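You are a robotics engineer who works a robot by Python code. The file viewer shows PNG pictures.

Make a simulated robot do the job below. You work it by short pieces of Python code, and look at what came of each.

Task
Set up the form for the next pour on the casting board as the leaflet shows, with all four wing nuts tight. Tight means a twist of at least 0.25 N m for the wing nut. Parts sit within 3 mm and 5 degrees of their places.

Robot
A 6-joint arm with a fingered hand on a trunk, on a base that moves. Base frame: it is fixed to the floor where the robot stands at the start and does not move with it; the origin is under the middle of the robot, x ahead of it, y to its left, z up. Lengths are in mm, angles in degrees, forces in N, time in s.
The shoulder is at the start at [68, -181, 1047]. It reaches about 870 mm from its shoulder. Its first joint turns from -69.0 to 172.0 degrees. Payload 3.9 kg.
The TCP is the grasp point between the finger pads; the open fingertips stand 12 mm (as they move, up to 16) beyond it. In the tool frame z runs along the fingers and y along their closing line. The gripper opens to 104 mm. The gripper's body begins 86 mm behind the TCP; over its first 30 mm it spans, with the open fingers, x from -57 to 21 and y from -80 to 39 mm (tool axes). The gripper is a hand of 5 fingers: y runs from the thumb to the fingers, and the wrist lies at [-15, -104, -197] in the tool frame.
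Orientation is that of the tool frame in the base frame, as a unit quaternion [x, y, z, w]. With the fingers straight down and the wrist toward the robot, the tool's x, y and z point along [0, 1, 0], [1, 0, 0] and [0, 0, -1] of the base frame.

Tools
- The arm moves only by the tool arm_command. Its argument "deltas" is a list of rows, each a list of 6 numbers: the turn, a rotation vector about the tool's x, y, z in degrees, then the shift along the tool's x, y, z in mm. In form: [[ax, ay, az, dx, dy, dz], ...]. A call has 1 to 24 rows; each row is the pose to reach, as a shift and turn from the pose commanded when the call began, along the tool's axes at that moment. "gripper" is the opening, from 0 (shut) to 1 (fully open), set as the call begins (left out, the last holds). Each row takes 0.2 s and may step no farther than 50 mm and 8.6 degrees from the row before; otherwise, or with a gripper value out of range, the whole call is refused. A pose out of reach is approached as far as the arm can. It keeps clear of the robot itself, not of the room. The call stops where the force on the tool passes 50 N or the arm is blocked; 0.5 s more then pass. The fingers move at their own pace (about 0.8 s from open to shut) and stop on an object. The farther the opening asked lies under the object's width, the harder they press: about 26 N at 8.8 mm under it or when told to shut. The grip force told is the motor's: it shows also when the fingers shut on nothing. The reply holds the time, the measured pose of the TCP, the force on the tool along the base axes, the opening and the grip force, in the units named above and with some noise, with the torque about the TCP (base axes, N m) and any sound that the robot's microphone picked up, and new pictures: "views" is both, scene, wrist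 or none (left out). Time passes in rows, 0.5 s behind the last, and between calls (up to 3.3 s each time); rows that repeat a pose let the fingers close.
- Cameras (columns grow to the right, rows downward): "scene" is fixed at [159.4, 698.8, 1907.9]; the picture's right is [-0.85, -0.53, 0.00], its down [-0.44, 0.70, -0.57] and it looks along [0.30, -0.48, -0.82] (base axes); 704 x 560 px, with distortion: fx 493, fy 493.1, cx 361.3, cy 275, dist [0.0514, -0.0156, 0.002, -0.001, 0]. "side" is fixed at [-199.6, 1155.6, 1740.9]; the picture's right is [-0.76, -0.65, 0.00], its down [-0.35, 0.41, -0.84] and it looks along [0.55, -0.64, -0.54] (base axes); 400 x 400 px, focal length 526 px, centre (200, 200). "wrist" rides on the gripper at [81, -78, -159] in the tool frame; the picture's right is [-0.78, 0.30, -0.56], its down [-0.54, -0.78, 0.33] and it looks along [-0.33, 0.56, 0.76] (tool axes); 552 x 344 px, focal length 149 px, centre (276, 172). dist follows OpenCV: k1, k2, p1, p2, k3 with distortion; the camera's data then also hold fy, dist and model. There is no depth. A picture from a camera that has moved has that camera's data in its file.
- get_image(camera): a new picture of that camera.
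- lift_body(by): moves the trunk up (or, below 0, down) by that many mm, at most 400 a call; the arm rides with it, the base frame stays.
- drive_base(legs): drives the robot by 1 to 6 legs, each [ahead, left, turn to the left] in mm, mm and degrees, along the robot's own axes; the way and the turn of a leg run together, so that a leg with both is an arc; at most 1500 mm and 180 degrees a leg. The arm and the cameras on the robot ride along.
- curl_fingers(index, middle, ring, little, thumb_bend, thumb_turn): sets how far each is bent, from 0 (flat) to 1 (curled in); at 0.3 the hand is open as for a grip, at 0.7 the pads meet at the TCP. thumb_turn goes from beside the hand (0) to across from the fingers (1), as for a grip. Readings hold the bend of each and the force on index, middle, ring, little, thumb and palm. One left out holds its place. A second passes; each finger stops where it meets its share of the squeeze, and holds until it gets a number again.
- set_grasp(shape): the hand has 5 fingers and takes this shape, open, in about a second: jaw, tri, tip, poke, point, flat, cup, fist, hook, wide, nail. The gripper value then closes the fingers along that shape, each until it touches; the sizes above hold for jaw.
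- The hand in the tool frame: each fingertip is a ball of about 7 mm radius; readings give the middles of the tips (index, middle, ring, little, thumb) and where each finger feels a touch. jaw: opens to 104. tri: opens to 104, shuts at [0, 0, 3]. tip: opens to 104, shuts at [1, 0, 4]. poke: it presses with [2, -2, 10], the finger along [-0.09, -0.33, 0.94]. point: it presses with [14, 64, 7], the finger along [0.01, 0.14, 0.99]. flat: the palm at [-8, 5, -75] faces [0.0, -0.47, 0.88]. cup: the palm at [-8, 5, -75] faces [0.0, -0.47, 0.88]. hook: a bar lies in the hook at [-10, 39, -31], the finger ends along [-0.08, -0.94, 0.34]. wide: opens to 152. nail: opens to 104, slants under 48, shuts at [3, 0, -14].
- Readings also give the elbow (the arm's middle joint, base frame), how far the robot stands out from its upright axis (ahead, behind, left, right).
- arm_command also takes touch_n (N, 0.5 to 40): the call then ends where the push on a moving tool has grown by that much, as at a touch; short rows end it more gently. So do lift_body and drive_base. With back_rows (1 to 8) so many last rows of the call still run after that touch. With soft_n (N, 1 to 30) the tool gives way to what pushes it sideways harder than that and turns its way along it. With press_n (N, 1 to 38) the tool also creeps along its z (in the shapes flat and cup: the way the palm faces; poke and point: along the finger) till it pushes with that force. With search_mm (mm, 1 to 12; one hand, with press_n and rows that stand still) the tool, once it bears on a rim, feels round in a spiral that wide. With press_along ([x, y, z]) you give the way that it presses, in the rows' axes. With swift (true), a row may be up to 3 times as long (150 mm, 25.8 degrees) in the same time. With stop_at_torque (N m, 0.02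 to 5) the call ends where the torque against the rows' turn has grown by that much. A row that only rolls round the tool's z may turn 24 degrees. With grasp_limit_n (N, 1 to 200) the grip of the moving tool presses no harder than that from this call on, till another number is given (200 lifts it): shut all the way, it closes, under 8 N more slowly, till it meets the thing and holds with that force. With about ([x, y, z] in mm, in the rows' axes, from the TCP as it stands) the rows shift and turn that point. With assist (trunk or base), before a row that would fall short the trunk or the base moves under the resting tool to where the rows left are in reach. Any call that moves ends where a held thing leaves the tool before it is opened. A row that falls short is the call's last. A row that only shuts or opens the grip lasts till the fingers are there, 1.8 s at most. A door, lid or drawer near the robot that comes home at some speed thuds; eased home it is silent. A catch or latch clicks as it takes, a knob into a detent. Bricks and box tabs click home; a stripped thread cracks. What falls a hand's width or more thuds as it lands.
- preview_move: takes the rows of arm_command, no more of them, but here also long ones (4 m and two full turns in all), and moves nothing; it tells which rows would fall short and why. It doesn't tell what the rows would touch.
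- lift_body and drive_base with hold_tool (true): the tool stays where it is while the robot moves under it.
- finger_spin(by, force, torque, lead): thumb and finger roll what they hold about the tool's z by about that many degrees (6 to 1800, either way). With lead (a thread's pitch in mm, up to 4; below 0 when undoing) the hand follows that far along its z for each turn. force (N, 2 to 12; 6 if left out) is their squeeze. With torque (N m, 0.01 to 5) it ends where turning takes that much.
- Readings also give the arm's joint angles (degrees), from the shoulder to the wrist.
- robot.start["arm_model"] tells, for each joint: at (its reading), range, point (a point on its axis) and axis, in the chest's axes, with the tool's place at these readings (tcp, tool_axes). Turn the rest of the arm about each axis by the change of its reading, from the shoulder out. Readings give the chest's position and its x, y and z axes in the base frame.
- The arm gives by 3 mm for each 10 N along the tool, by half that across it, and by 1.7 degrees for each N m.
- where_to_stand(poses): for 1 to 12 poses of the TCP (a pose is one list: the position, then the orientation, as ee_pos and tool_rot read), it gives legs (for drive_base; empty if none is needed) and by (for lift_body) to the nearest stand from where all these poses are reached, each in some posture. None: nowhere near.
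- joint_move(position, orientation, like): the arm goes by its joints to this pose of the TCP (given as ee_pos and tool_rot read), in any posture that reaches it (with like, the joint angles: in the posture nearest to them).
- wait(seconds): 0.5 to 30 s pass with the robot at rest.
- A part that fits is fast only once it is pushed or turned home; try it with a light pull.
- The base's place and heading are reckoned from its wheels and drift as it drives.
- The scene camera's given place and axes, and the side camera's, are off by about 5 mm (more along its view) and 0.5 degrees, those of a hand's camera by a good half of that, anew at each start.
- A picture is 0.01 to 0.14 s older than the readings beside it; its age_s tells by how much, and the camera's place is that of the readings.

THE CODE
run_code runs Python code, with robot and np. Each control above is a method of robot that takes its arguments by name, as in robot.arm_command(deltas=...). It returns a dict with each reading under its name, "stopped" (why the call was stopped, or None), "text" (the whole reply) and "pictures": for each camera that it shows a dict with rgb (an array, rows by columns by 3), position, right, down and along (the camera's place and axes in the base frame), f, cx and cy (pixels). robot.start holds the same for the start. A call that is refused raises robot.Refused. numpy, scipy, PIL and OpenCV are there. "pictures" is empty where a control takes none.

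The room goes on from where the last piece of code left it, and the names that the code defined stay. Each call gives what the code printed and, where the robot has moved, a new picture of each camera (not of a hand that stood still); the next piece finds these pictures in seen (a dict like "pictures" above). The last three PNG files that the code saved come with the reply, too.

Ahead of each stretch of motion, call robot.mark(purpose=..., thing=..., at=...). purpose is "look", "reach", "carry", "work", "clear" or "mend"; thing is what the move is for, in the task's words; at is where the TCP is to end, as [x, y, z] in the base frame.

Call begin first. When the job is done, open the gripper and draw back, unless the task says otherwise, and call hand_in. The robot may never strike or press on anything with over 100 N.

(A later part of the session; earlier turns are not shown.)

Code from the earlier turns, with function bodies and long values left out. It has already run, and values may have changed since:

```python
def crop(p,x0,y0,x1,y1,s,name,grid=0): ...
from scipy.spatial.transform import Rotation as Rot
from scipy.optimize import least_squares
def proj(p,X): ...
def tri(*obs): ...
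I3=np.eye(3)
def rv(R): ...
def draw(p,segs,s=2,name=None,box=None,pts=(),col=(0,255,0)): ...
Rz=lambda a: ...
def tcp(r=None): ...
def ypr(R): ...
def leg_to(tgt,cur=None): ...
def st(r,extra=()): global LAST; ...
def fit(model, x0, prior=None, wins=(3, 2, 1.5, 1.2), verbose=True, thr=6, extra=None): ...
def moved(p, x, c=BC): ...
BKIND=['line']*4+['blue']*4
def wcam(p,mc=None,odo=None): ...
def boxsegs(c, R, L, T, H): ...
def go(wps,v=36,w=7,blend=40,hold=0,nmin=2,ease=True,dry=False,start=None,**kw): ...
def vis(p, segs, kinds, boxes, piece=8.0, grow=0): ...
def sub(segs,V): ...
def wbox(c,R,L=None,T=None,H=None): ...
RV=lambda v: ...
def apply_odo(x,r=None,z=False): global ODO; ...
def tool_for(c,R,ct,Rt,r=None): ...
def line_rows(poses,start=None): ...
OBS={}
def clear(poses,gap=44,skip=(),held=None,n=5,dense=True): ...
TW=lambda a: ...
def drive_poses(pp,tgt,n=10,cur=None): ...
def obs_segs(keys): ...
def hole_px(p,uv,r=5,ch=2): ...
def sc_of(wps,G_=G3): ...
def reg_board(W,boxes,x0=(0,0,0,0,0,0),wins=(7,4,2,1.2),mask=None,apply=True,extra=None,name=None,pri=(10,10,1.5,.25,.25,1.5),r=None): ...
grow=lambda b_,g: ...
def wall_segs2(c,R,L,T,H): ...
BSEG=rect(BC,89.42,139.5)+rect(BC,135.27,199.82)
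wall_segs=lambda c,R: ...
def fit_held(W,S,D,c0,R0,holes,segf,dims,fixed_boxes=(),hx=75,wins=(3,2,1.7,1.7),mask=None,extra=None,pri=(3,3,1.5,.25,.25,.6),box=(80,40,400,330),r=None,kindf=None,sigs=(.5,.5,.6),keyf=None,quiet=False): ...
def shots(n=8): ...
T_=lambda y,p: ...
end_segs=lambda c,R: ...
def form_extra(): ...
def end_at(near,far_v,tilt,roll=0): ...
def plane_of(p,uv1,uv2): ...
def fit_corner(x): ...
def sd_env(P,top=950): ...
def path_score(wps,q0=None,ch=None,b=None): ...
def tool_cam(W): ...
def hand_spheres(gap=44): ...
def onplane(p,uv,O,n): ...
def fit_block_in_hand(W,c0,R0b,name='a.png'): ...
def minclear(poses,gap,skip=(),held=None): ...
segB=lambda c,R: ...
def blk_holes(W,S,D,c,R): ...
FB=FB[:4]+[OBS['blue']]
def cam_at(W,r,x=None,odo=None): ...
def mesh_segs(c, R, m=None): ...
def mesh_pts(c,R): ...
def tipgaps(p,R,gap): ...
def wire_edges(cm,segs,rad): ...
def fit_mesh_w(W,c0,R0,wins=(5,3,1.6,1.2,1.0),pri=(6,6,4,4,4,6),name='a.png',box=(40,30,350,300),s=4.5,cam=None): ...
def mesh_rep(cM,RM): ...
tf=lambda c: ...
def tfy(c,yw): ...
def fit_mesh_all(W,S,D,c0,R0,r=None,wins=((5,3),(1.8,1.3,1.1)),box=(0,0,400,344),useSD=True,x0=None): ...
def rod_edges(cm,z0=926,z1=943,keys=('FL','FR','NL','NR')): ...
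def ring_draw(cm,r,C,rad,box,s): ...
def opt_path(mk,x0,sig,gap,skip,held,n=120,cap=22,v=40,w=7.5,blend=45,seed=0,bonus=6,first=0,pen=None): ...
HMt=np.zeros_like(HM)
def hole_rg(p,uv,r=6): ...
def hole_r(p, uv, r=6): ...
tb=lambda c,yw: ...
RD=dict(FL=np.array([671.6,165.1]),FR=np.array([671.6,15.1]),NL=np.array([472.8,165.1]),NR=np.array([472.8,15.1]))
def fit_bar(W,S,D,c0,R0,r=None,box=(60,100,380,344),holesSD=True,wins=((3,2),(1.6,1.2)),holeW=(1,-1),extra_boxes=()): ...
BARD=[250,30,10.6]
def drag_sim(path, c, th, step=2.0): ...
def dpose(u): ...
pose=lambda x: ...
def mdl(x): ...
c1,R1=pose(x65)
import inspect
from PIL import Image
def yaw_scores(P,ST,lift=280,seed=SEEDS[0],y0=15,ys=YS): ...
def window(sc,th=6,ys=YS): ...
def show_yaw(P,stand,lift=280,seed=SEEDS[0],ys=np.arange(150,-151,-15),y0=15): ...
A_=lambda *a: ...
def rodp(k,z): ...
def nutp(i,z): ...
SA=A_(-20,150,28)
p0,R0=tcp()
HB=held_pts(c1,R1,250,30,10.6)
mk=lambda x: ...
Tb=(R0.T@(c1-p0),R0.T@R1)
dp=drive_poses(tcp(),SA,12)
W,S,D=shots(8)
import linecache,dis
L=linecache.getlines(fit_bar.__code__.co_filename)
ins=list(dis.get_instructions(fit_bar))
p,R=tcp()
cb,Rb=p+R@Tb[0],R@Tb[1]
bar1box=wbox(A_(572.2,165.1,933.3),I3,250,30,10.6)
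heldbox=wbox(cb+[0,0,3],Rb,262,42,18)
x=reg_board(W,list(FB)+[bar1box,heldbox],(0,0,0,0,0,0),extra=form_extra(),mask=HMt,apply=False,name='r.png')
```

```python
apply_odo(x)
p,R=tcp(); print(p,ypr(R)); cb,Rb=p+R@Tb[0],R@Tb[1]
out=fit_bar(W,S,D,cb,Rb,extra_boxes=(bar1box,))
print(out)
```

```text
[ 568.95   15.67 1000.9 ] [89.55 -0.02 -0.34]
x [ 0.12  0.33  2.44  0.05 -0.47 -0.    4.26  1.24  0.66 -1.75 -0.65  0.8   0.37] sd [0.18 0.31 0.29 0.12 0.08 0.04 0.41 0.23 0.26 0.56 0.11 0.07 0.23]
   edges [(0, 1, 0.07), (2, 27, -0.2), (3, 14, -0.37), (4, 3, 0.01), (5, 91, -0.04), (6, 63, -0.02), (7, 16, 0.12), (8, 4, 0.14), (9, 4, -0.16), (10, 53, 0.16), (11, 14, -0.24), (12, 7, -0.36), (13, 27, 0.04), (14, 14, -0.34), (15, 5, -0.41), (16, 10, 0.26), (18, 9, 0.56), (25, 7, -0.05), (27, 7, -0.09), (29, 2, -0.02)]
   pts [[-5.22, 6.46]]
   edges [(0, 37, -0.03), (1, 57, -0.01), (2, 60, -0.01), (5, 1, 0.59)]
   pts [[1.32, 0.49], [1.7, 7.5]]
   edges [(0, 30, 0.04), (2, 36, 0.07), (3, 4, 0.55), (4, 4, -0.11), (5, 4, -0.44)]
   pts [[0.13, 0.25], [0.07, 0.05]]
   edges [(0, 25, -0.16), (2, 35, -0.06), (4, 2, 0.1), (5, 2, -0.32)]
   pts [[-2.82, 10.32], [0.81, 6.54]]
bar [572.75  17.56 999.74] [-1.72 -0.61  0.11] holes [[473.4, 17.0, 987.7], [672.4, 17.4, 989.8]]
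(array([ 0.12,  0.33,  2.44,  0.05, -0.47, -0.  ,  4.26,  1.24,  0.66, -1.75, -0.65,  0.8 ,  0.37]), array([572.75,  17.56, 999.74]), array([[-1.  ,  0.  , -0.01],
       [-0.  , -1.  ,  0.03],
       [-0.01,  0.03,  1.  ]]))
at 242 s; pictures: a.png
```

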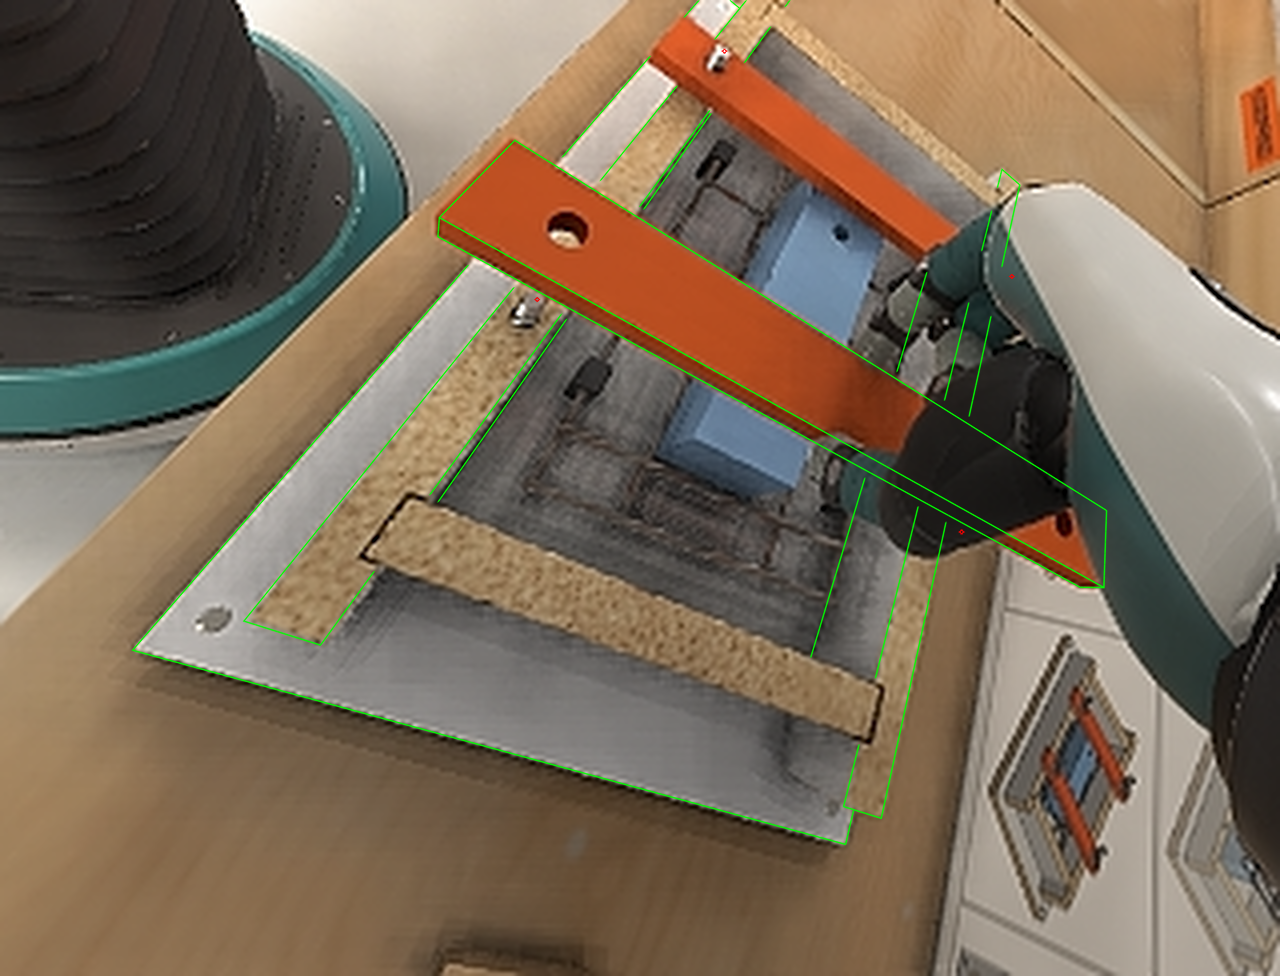

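```python
a=crop(W,160,100,250,200,10,None,10); b=crop(W,290,200,350,260,10,None,10)
im=np.zeros((1000,1500,3),np.uint8); im[:,:900]=a; im[:600,900:]=b; Image.fromarray(im).save('a.png')
crop(S,280,205,425,335,8,'s.png',10); crop(D,170,140,300,250,9,'d.png',10)
print(W['f'],BARD)
```

```text
149.1 [250, 30, 10.6]
at 242 s; pictures: a.png, s.png, d.png
```

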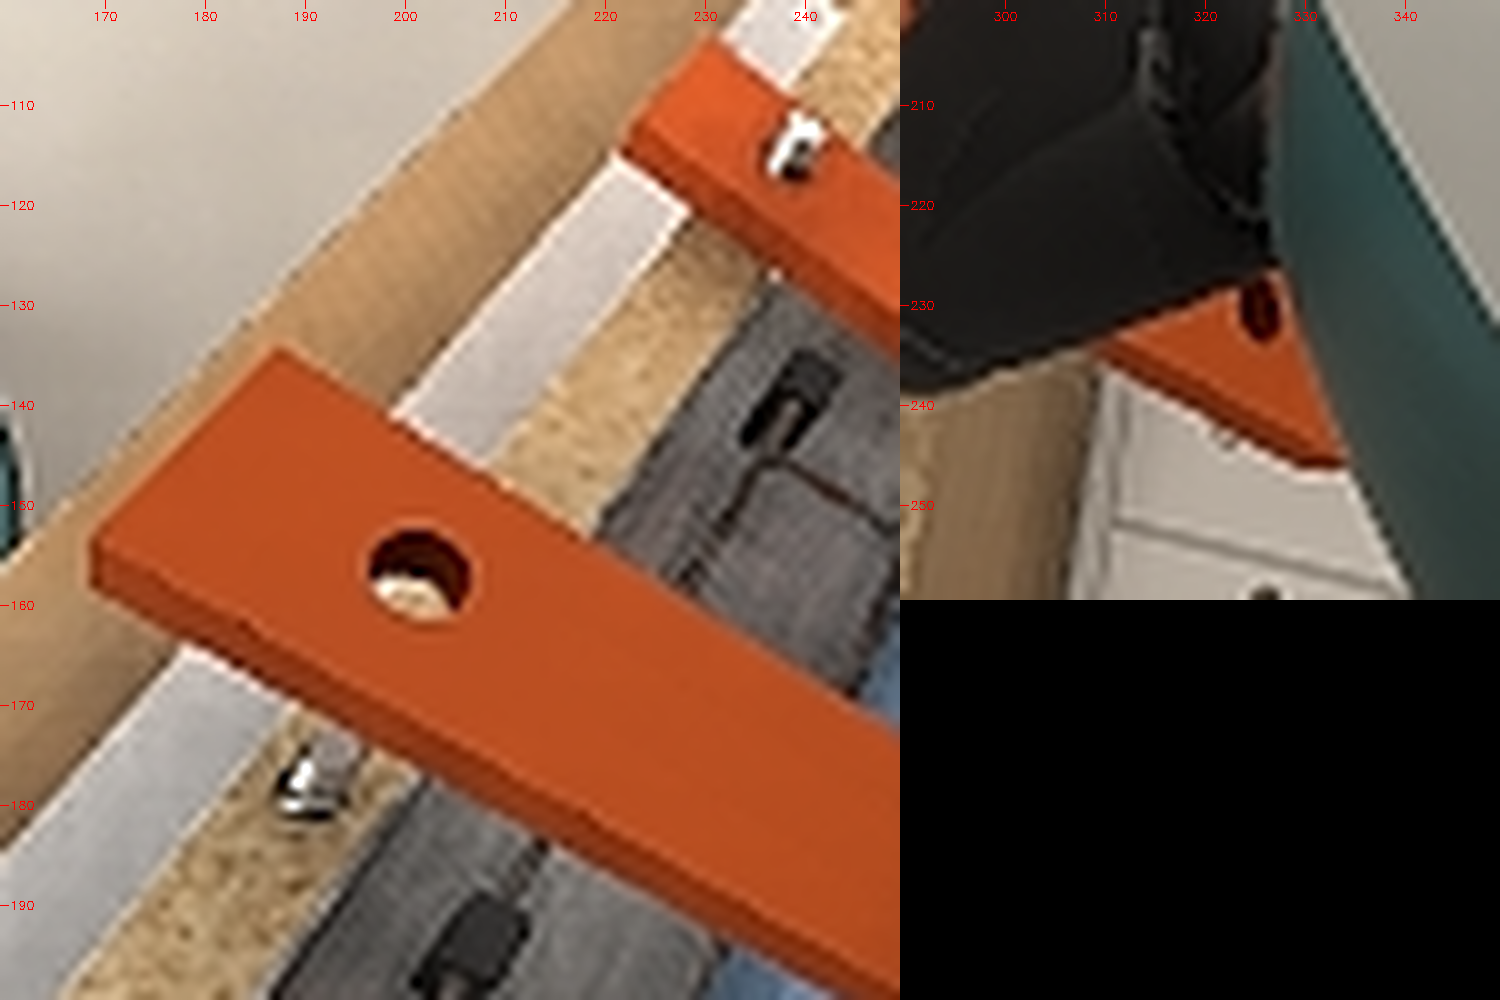

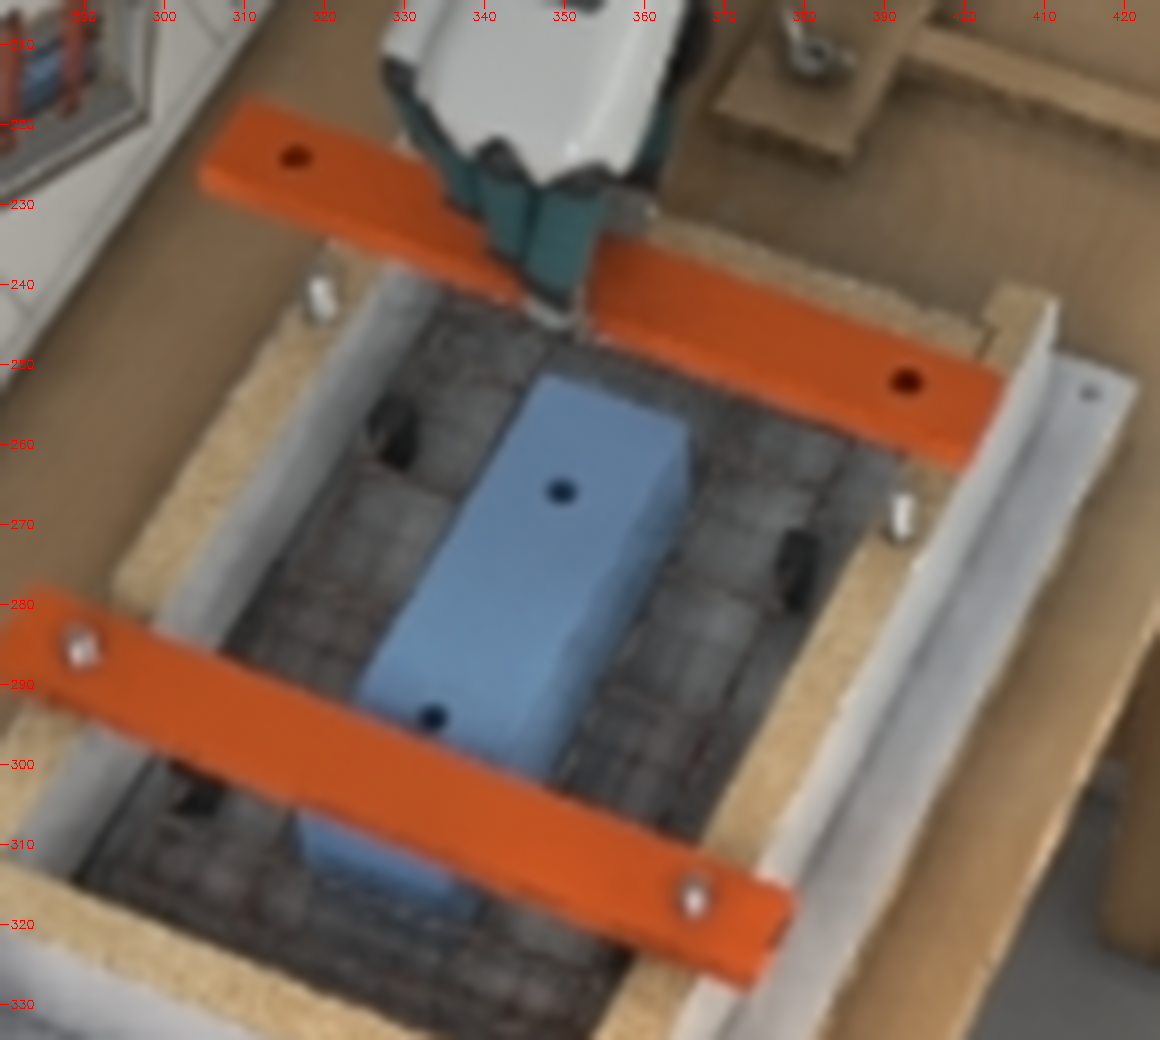

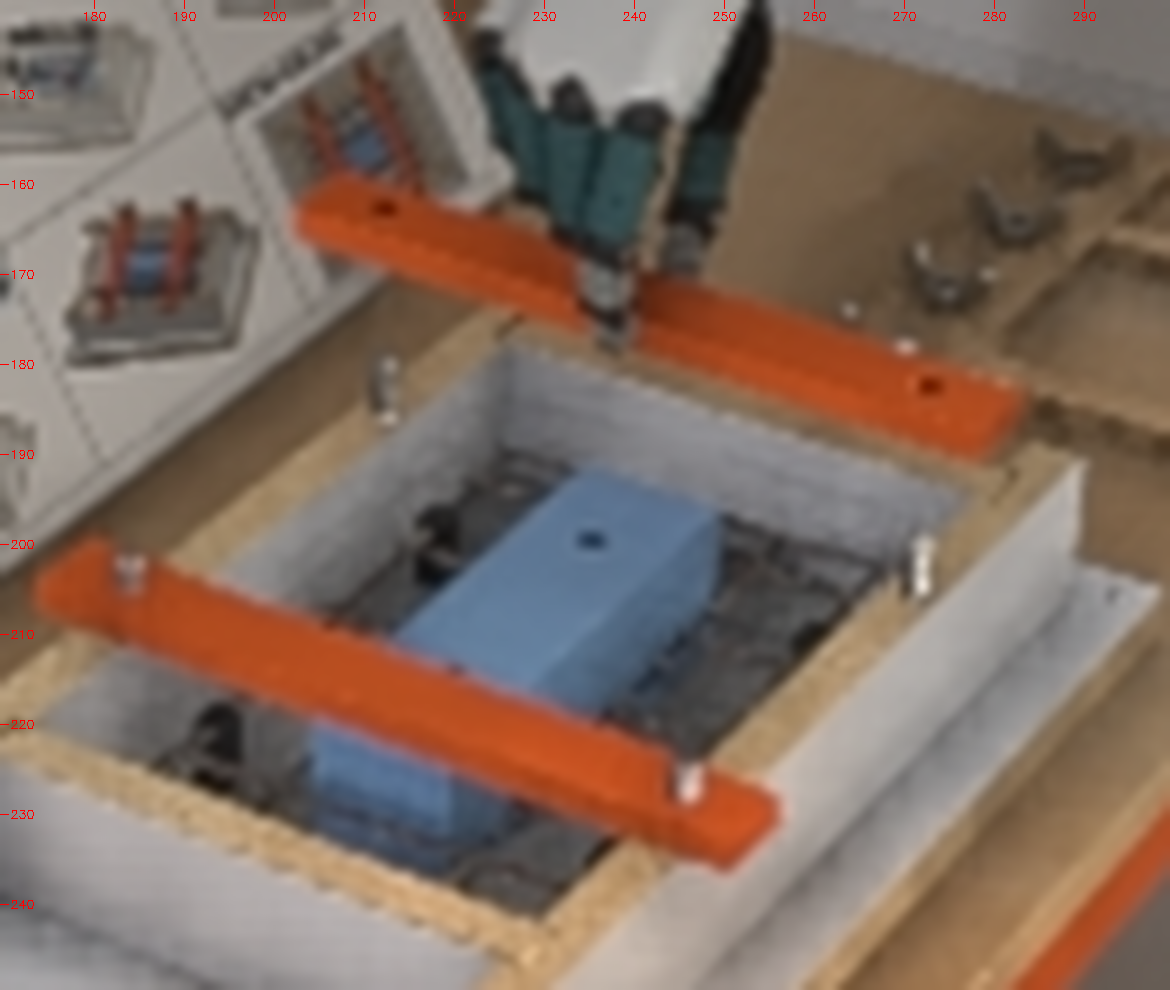

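```python
def bar_fit2(W,S,D,c0,R0,xw0,hw,hs,hd,useSD=True,name='a.png',wins=(2.5,1.5,1.1)):
    cw=wcam(W); P0=tcp()[0]
    heldbox=wbox(c0+[0,0,2],R0,258,38,15)
    sg=BSEG+form_extra()[0]; kd=BKIND+form_extra()[1]
    V=vis(moved(cw,xw0,P0),sg,None,list(FB)+[bar1box,heldbox])
    def pose(x): 
        Rm=Rot.from_rotvec(np.radians(x[3:6])).as_matrix(); Rb=Rot.from_rotvec(np.radians(x[9:12])).as_matrix()
        return P0+x[:3]+Rm@(c0+x[6:9]-P0), Rm@Rb@R0
    def mdl(x):
        cm=moved(cw,x[:6],P0); c,Rr=pose(x); b=boxsegs(c,Rr,*BARD); H=[c+Rr@[s_*99.5,0,0] for s_ in(1,-1)]
        ms=[dict(cam=cm,segs=sub(sg,V),kind=[kd[v[0]] for v in V],mask=HMt,thr=4,sig=.7),
            dict(cam=cm,segs=[b[k] for k in('tm','bp','te1')],kind='chroma',mask=HMt,pts=[(H[i],np.array(hw[i]),.12) for i in(0,1) if hw[i] is not None])]
        if useSD:
            for cam,h_ in((S,hs),(D,hd)): ms.append(dict(cam=cam,segs=[],pts=[(H[i],np.array(h_[i]),.25) for i in(0,1) if h_[i] is not None]))
        return ms
    x=fit(mdl,np.r_[xw0,np.zeros(6)],wins=wins,extra=lambda x:x/np.array([5,5,1.5,.25,.25,1.5,3,3,2,2,2,2]))
    c,Rr=pose(x); m=mdl(x)[0]
    draw(m['cam'],list(m['segs'])+list(boxsegs(c,Rr,*BARD).values()),5,name,box=(90,90,350,320),pts=[rodp(k,946) for k in RD]+[c+Rr@[s_*99.5,0,0] for s_ in(1,-1)])
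    print('bar',c.round(2),np.degrees(rv(Rr@Rz(180).T)).round(2),'hole bottoms',[(c+Rr@[s_*99.5,0,-10.6]).round(1).tolist() for s_ in(1,-1)])
    return x,c,Rr
hw=[hole_rg(W,(201.5,157),7),hole_rg(W,(325.4,230.5),3)]; hs=[hole_rg(S,(392.6,252.2),3),hole_rg(S,(316.3,224),3)]; hd=[hole_rg(D,(272.8,182.3),2),hole_rg(D,(212.3,162.6),2)]
print(hw,hs,hd)
hw[1]=A_(325.4,230.5)
for i in(0,1): print(tri((S,hs[i]),(D,hd[i])))
x,c2,R2=bar_fit2(W,S,D,cb,Rb,np.zeros(6),hw,hs,hd,False)
x,c2,R2=bar_fit2(W,S,D,cb,Rb,np.zeros(6),hw,hs,hd,True)
```

```text
[array([201.38, 157.05]), array([322.94, 223.83])] [array([392.87, 252.24]), array([316.55, 224.32])] [array([274.06, 174.26]), array([211.29, 157.  ])]
(array([ 459.8 ,   48.07, 1044.21]), [[1.27, -0.14], [-1.05, 0.05]])
(array([ 656.52,   44.17, 1036.66]), [[-0.55, 0.03], [0.44, 0.02]])
x [ 0.03  0.08  2.36  0.13 -0.5  -0.    0.11 -0.23  1.13 -4.45 -0.77  0.52] sd [0.24 0.41 0.4  0.15 0.11 0.04 0.65 0.17 0.63 2.78 0.7  0.32]
   edges [(0, 1, -0.01), (2, 26, -0.21), (3, 13, -0.27), (4, 3, 0.07), (5, 91, -0.06), (6, 62, -0.0), (7, 14, 0.09), (8, 4, 0.11), (9, 4, -0.22), (10, 52, 0.16), (11, 13, -0.28), (12, 7, -0.39), (13, 26, 0.01), (14, 13, -0.37), (15, 4, -0.45), (16, 10, 0.23), (18, 9, 0.43), (25, 6, 0.01), (27, 7, -0.01), (29, 2, 0.1)]
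   edges [(0, 59, -0.03), (1, 62, 0.02), (2, 13, 0.04)]
   pts [[-2.23, -1.86], [-0.02, -0.54]]
bar [ 568.63   16.17 1002.56] [-4.29 -1.25 -0.19] hole bottoms [[469.4, 15.6, 989.8], [668.3, 15.1, 994.2]]
x [  0.07   0.23   2.26   0.07  -0.48   0.     2.57  -0.72   3.81 -12.92   1.92   1.94] sd [0.24 0.38 0.39 0.14 0.11 0.04 0.21 0.18 0.42 0.95 0.29 0.2 ]
   edges [(0, 1, 0.04), (2, 26, -0.21), (3, 13, -0.28), (4, 3, 0.08), (5, 91, -0.06), (6, 62, -0.01), (7, 14, 0.1), (8, 4, 0.12), (9, 4, -0.12), (10, 52, 0.18), (11, 13, -0.27), (12, 7, -0.38), (13, 26, 0.02), (14, 13, -0.37), (15, 5, -0.44), (16, 10, 0.24), (18, 9, 0.5), (25, 6, 0.03), (27, 7, -0.01), (29, 2, 0.03)]
   edges [(0, 59, 0.04), (1, 62, -0.02), (2, 12, 0.16)]
   pts [[-0.07, -1.77], [-0.01, -0.86]]
   pts [[1.52, -2.99], [0.66, -0.23]]
   pts [[-0.29, 5.2], [1.11, 5.54]]
bar [ 571.1    15.83 1005.17] [-12.84   1.42   1.2 ] hole bottoms [[471.4, 11.7, 997.5], [670.3, 15.3, 992.2]]
at 242 s; pictures: a.png
```

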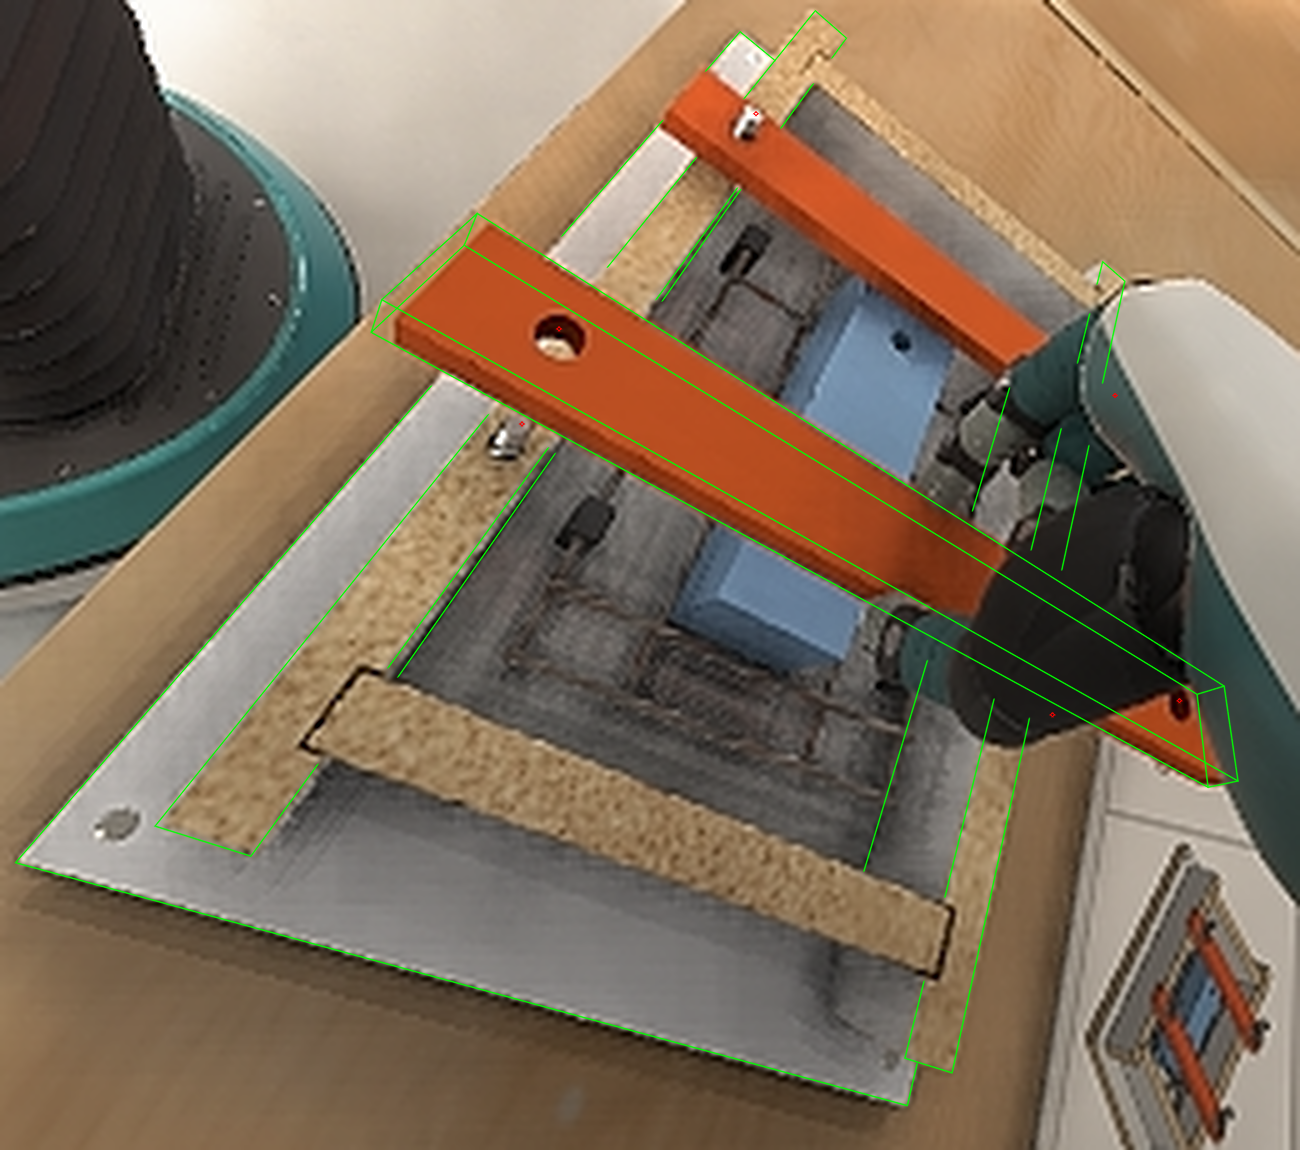

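```python
hd=[A_(272.8,182.3),A_(212.3,162.6)]
for i in(0,1): print(tri((S,hs[i]),(D,hd[i])))
cw=wcam(W); P0=tcp()[0]; xw=A_(0.03,0.08,2.36,.13,-.5,0); cm=moved(cw,xw,P0)
Xl=np.array([[99.5,0,0],[-99.5,0,0],[125,-15,0],[125,15,0],[125,15,-10.6]]); uvw=np.array([hw[0],hw[1],[187.3,133.9],[168.6,153.8],[168.6,158.3]])
def ff(y,sd=True):
    Rr=Rot.from_rotvec(np.radians(y[3:6])).as_matrix()@Rz(180); X=y[:3]+Xl@Rr.T
    r_=[((proj(cm,X)-uvw)/np.array([.15,.3,.4,.4,.6])[:,None]).ravel(),y[3:6]/[2,3,3]]
    if sd: r_+=[((proj(S,X[:2])-hs)/.25).ravel(),((proj(D,X[:2])-hd)/.25).ravel()]
    return np.concatenate(r_)
for sd in (False,True):
    so=least_squares(lambda y:ff(y,sd),[570,16,1000,0,0,0]); print(so.x.round(2),so.fun.round(1))
print(cb, proj(cw,cb+Xl@Rb.T).round(1))
print('rods in S',proj(S,[rodp(k,946) for k in RD]).round(1),'in D',proj(D,[rodp(k,946) for k in RD]).round(1))
```

```text
(array([472.99,  17.3 , 999.81]), [[0.26, -0.03], [-0.22, 0.01]])
(array([ 670.95,   18.79, 1002.75]), [[0.28, -0.02], [-0.22, -0.01]])
[571.09  17.07 999.53   1.17  -1.87  -0.48] [ 0.2  0.1 -0.  -0.1  0.2  0.6 -0.7 -0.3 -0.  -0.5  0.6 -0.6 -0.2]
[ 571.71   16.87 1000.45    0.63   -0.8     0.14] [ 2.4  0.9 -0.5 -1.4 -0.3 -0.2 -1.4 -0.1 -0.9 -0.3  0.3 -0.3  0.   2.7  0.3  2.2 -1.1  0.5  0.9  0.   0. ]
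[568.49  16.33 999.08] [[199.7 154.2]
 [323.9 230.5]
 [185.4 130.5]
 [165.4 149.9]
 [165.4 154.6]]
rods in S [[289.1 283.5]
 [319.1 238. ]
 [366.3 314.5]
 [392.5 265.2]] in D [[183.6 201.1]
 [212.3 178.7]
 [245.4 223.8]
 [271.6 198.4]]
at 242 s; pictures: none, as the robot has not moved
```

```python
c2=A_(571.5,17.1,1000.2); R2=Rot.from_rotvec(np.radians([0.6,-1.0,0.05])).as_matrix()@Rz(180)
# true hand pose = reading + (0,0,2.3), so keep the correction relative
p,R=tcp(); tp,tR=tool_for(c2,R2,A_(572.2,15.1,961.5),Rz(180)); print(tp,ypr(tR))
Tb=(R.T@(c2-p),R.T@R2)
r=go([(tp,tR)],v=16,w=3,hold=1)
W,S,D=shots(8)
a=crop(W,160,100,250,200,10,None,10); b=crop(W,290,200,350,260,10,None,10)
im=np.zeros((1000,1500,3),np.uint8); im[:,:900]=a; im[:600,900:]=b; Image.fromarray(im).save('a.png')
crop(S,295,215,415,290,12,'s.png',10); crop(D,190,160,300,220,13,'d.png',10)
```

```text
[569.66  13.68 962.26] [89.5   0.98  0.26]
  check: joint margin 22, self 165 mm, room 140 mm, |q6| 92 end q [ 23.  41.  82.  73. -92. -61.]
stop: None | t 243.4 | tcp [569.2  14.9 962.7] ypr [89.67  0.71  0.3 ] | F [-0.4, 0.1, -0.2] M [-0.02, -0.03, 0.05] | gap 23.1 grip 20.2 [18.3, 0.0, 0.0, 0.1, 18.2, 0.0] | q [23.0, 41.5, 0.0, 83.5, 73.4, -92.0, -60.5] | base [-28.5 152.5  27.6]
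    touch : [[0.5, 15.5, 4.1], None, None, None, [-0.3, -15.2, 2.9]]
    joints allow a turn about the tool's z of : [170.0, -30.0]
at 243 s; pictures: scene, wrist, side, a.png, s.png, d.png
```

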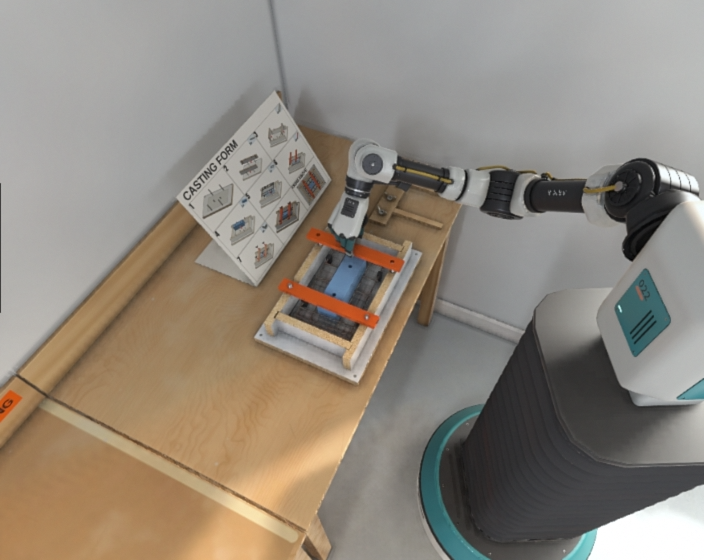

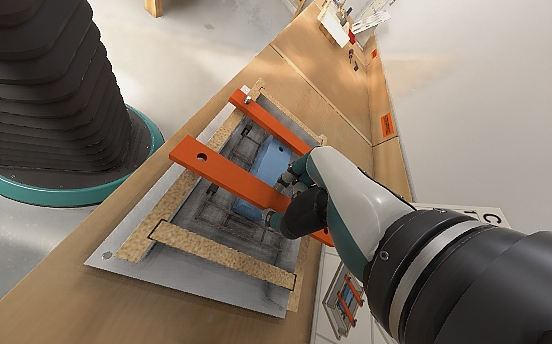

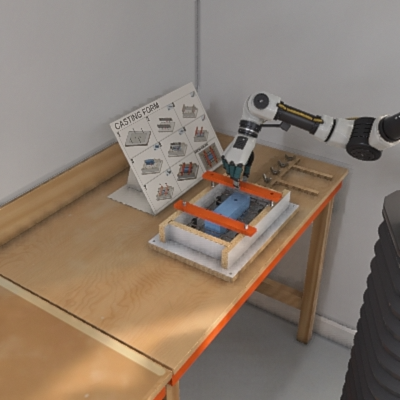

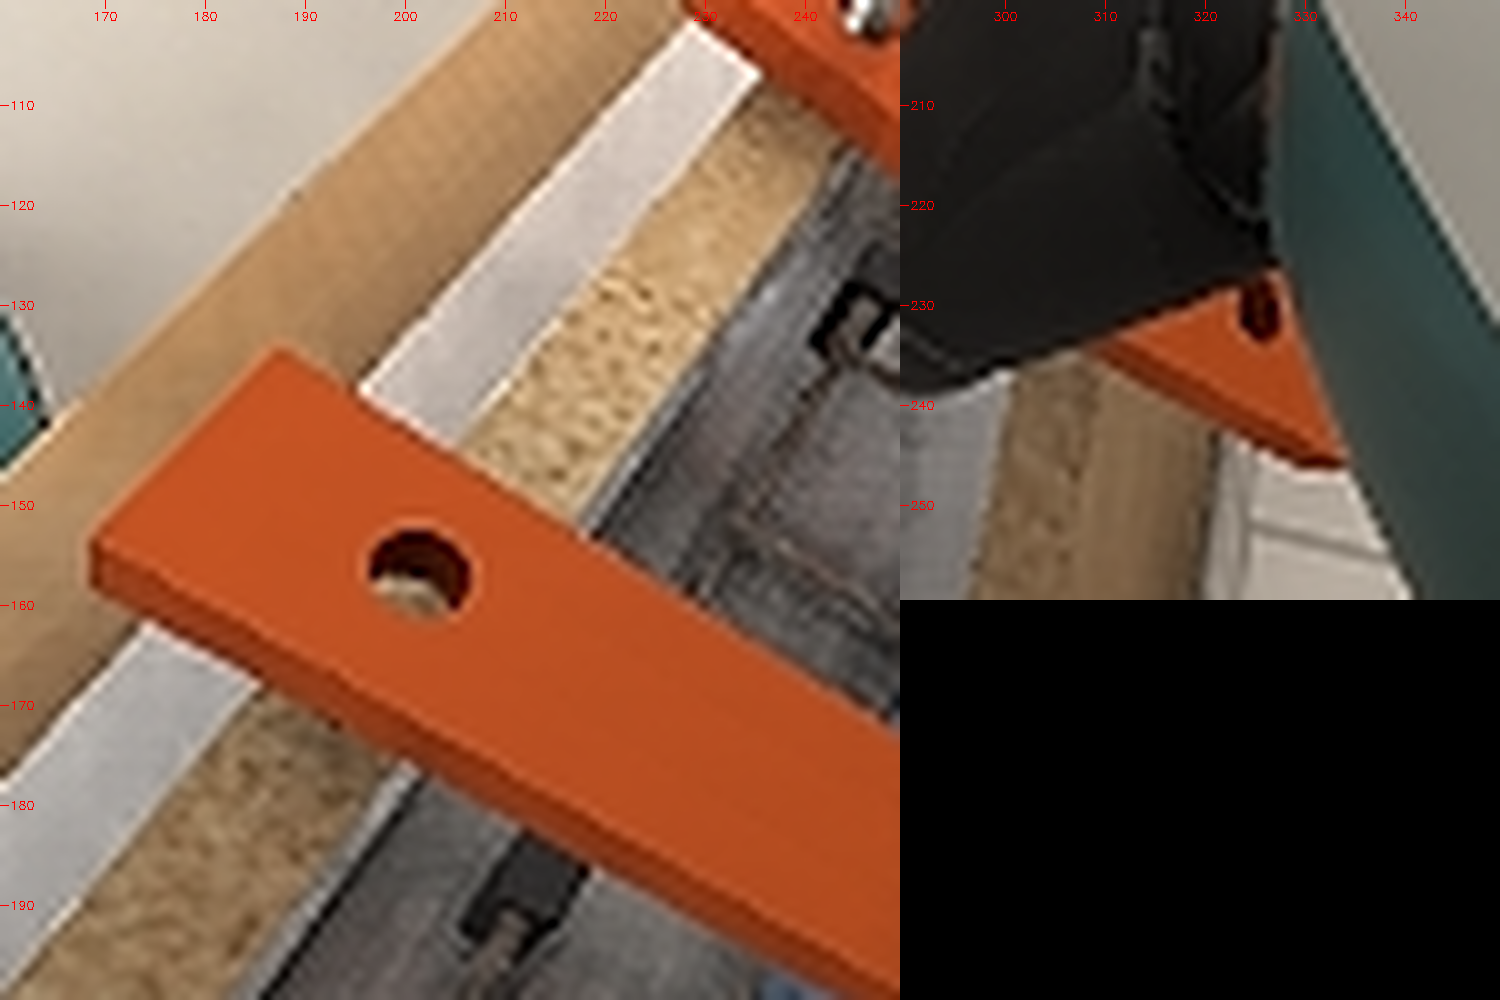

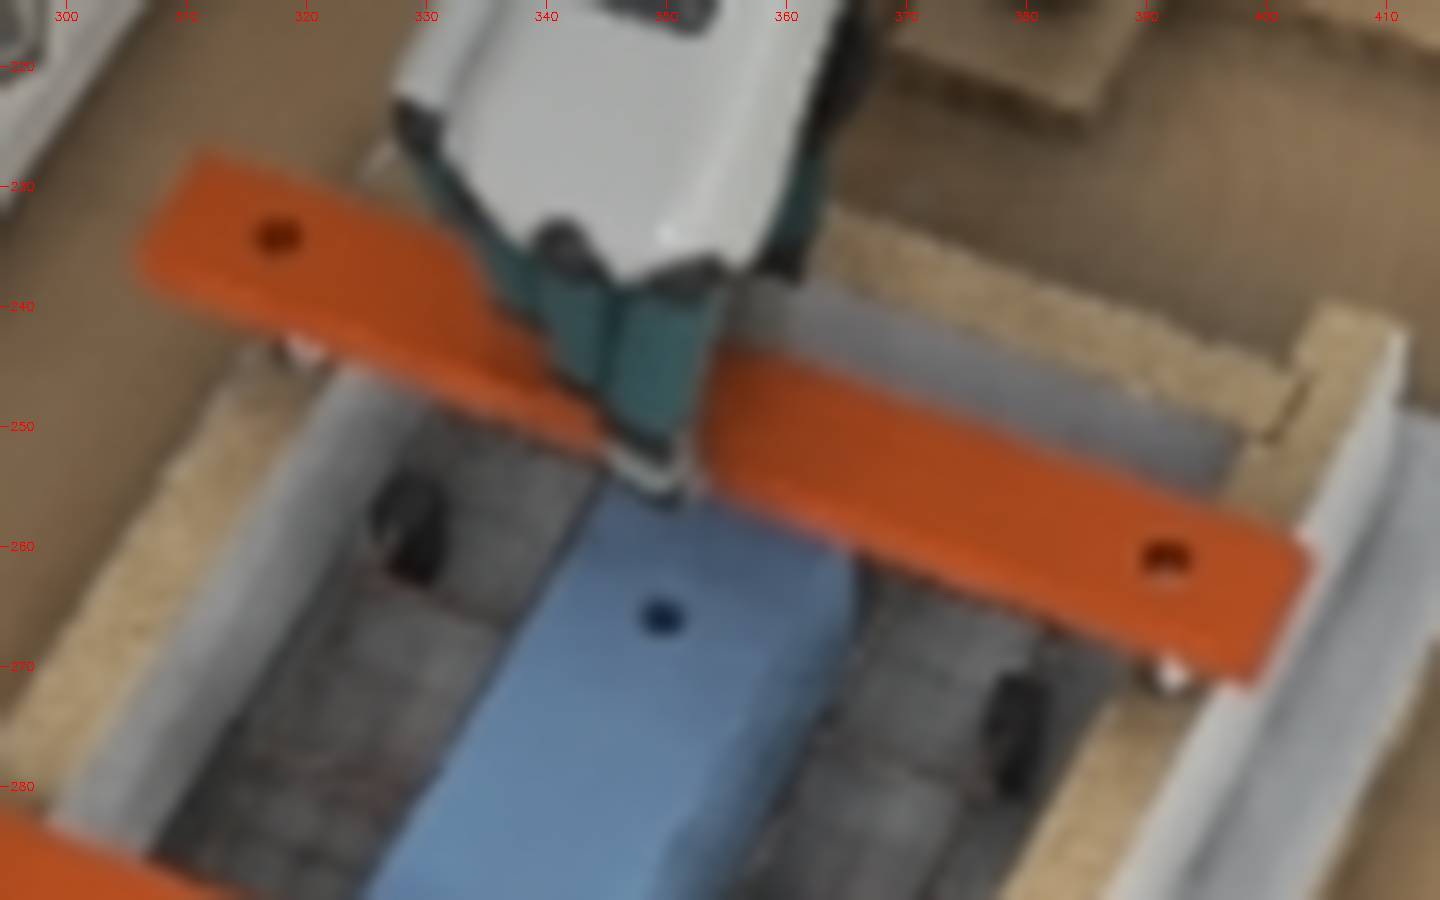

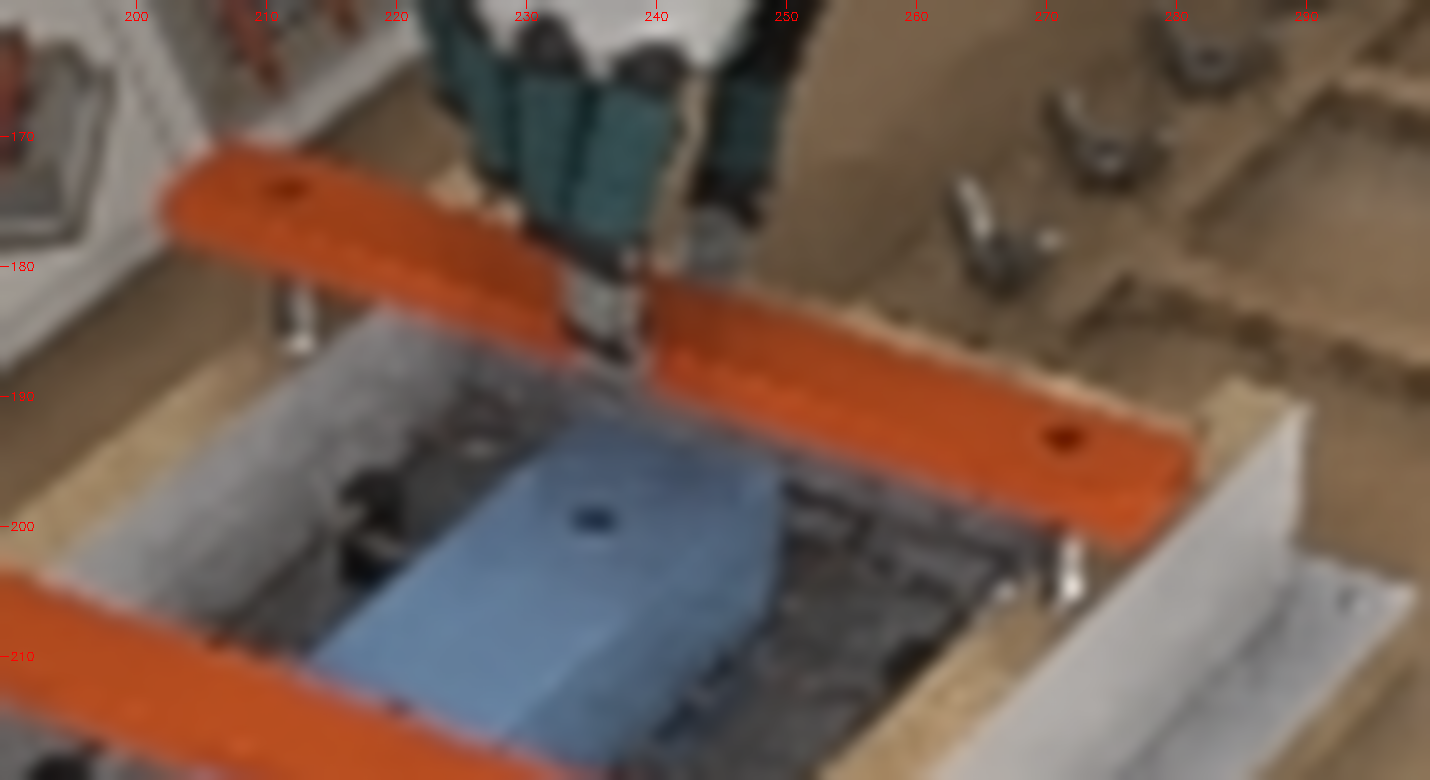

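```python
hs=[A_(391.7,261.2),A_(317.6,234.3)]; hd=[A_(271.4,193.2),A_(211.7,174.0)]
for i in(0,1): print(tri((S,hs[i]),(D,hd[i])))
p,R=tcp(); cb,Rb=p+R@Tb[0],R@Tb[1]; print(cb)
heldbox=wbox(cb+[0,0,3],Rb,262,42,18)
xw=reg_board(W,list(FB)+[bar1box,heldbox],(0,0,2,0,0,0),wins=(3,2,1.2),extra=form_extra(),mask=HMt,apply=False)
cw=wcam(W); P0=tcp()[0]; cm=moved(cw,xw,P0); hw[0]=hole_rg(W,(201.5,157),7); uvw[0]=hw[0]; print(hw)
for sd in (False,True):
    so=least_squares(lambda y:ff(y,sd),[572,15,961,0,0,0]); print(so.x.round(2),so.fun.round(1))
y=so.x; Rr=Rot.from_rotvec(np.radians(y[3:6])).as_matrix()@Rz(180)
print([(y[:3]+Rr@[s_*99.5,0,-10.6]).round(1) for s_ in(1,-1)])
circ=lambda c,r_,n=24:[(c+r_*A_(np.cos(a),np.sin(a),0),c+r_*A_(np.cos(a+2*np.pi/n),np.sin(a+2*np.pi/n),0)) for a in np.arange(n)*2*np.pi/n]
draw(cm,circ(rodp('NR',946),3.2)+circ(rodp('NR',944.5),4)+circ(y[:3]+Rr@[99.5,0,-10.6],5),30,'a.png',box=(188,146,216,172))
```

```text
(array([474.41,  16.93, 963.57]), [[0.23, -0.03], [-0.19, 0.01]])
(array([672.67,  17.71, 963.06]), [[0.12, -0.01], [-0.1, -0.01]])
[571.7   16.37 961.95]
x [ 2.22  2.44  1.77  0.07 -0.31  0.06] sd [0.12 0.26 0.23 0.13 0.07 0.03]
   edges [(1, 1, -0.2), (2, 23, -0.36), (3, 16, -0.01), (4, 4, 0.16), (5, 103, -0.1), (6, 64, -0.03), (7, 20, 0.04), (8, 2, 0.1), (9, 3, -0.17), (10, 53, 0.3), (11, 20, -0.34), (12, 7, -0.54), (13, 23, -0.03), (14, 20, -0.41), (15, 4, -0.57), (16, 13, 0.18), (18, 11, 0.58), (25, 14, -0.07), (26, 1, -0.47), (27, 8, 0.03)]
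[array([201.45, 157.01]), array([325.4, 230.5])]
[572.74  16.27 961.36   0.72  -0.85  -0.4 ] [ 0.1  0.2  0.  -0.1  0.3  0.4 -0.6 -0.3  0.1 -0.6  0.4 -0.3 -0.1]
[573.3   16.05 962.27   0.26   0.07   0.12] [ 2.   0.8 -0.2 -1.1 -0.1 -0.4 -1.3 -0.1 -0.7 -0.4  0.1  0.   0.   2.5  0.   1.5 -0.8  0.6  1.   0.5  0.2]
[array([473.8,  15.9, 951.8]), array([672.8,  16.3, 951.5])]
at 243 s; pictures: a.png
```

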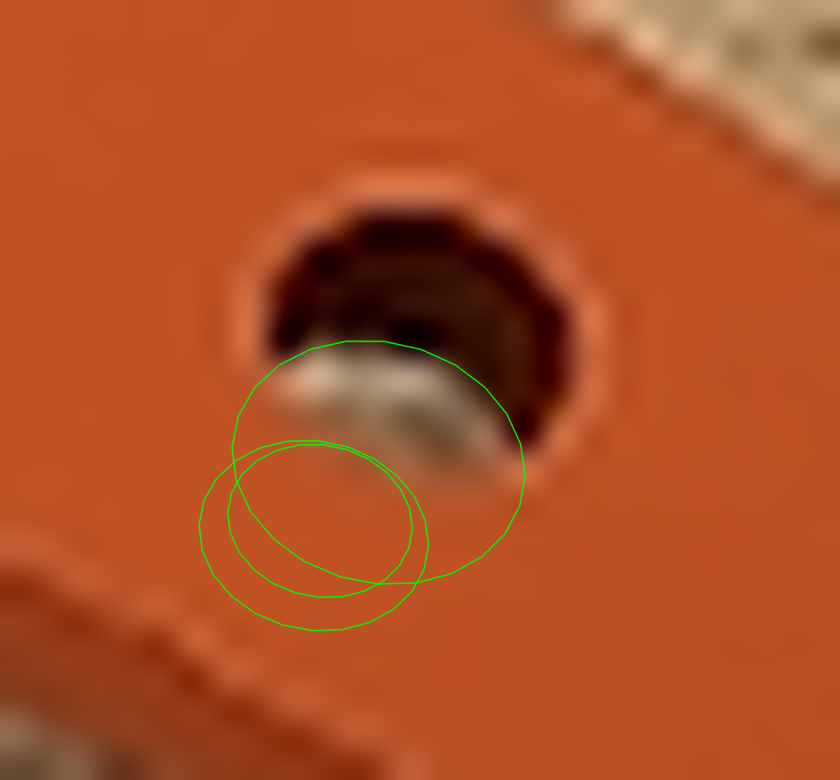

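```python
p,R=tcp(); d=A_(-0.8,-1.1,0)
poses=[(p+d+[0,0,-z],R) for z in (2,5,8,11,15,20,25,28,30.5)]
r=st(robot.arm_command(deltas=line_rows(poses),touch_n=3))
W,S,D=shots(6)
a=crop(W,160,100,250,200,8,'a.png',10); crop(D,190,160,300,220,12,'d.png',10)
```

```text
stop: stopped in row 9: the force on the tool changed by as much as was asked; the commanded pose now lies on the row's line, as far along as the tool got | t 245.7 | tcp [571.8  14.6 937.5] ypr [88.97  0.58  0.2 ] | F [3.7, 5.5, -2.5] M [0.02, -0.04, -0.46] | gap 29.9 grip 20.3 [24.7, 0.1, 0.0, 0.0, 20.4, 0.0] | q [22.2, 40.0, 0.0, 80.8, 71.8, -89.5, -63.2] | base [-28.4 152.6  27.6]
    touch : [[14.0, 14.0, 3.9], None, None, None, [4.1, -15.8, 2.5]]
    joints allow a turn about the tool's z of : [180.0, -30.0]
    stopped in row 9 : the force on the tool changed by as much as was asked; the commanded pose now lies on the row's line, as far along as the tool got
at 246 s; pictures: scene, wrist, side, a.png, d.png
```

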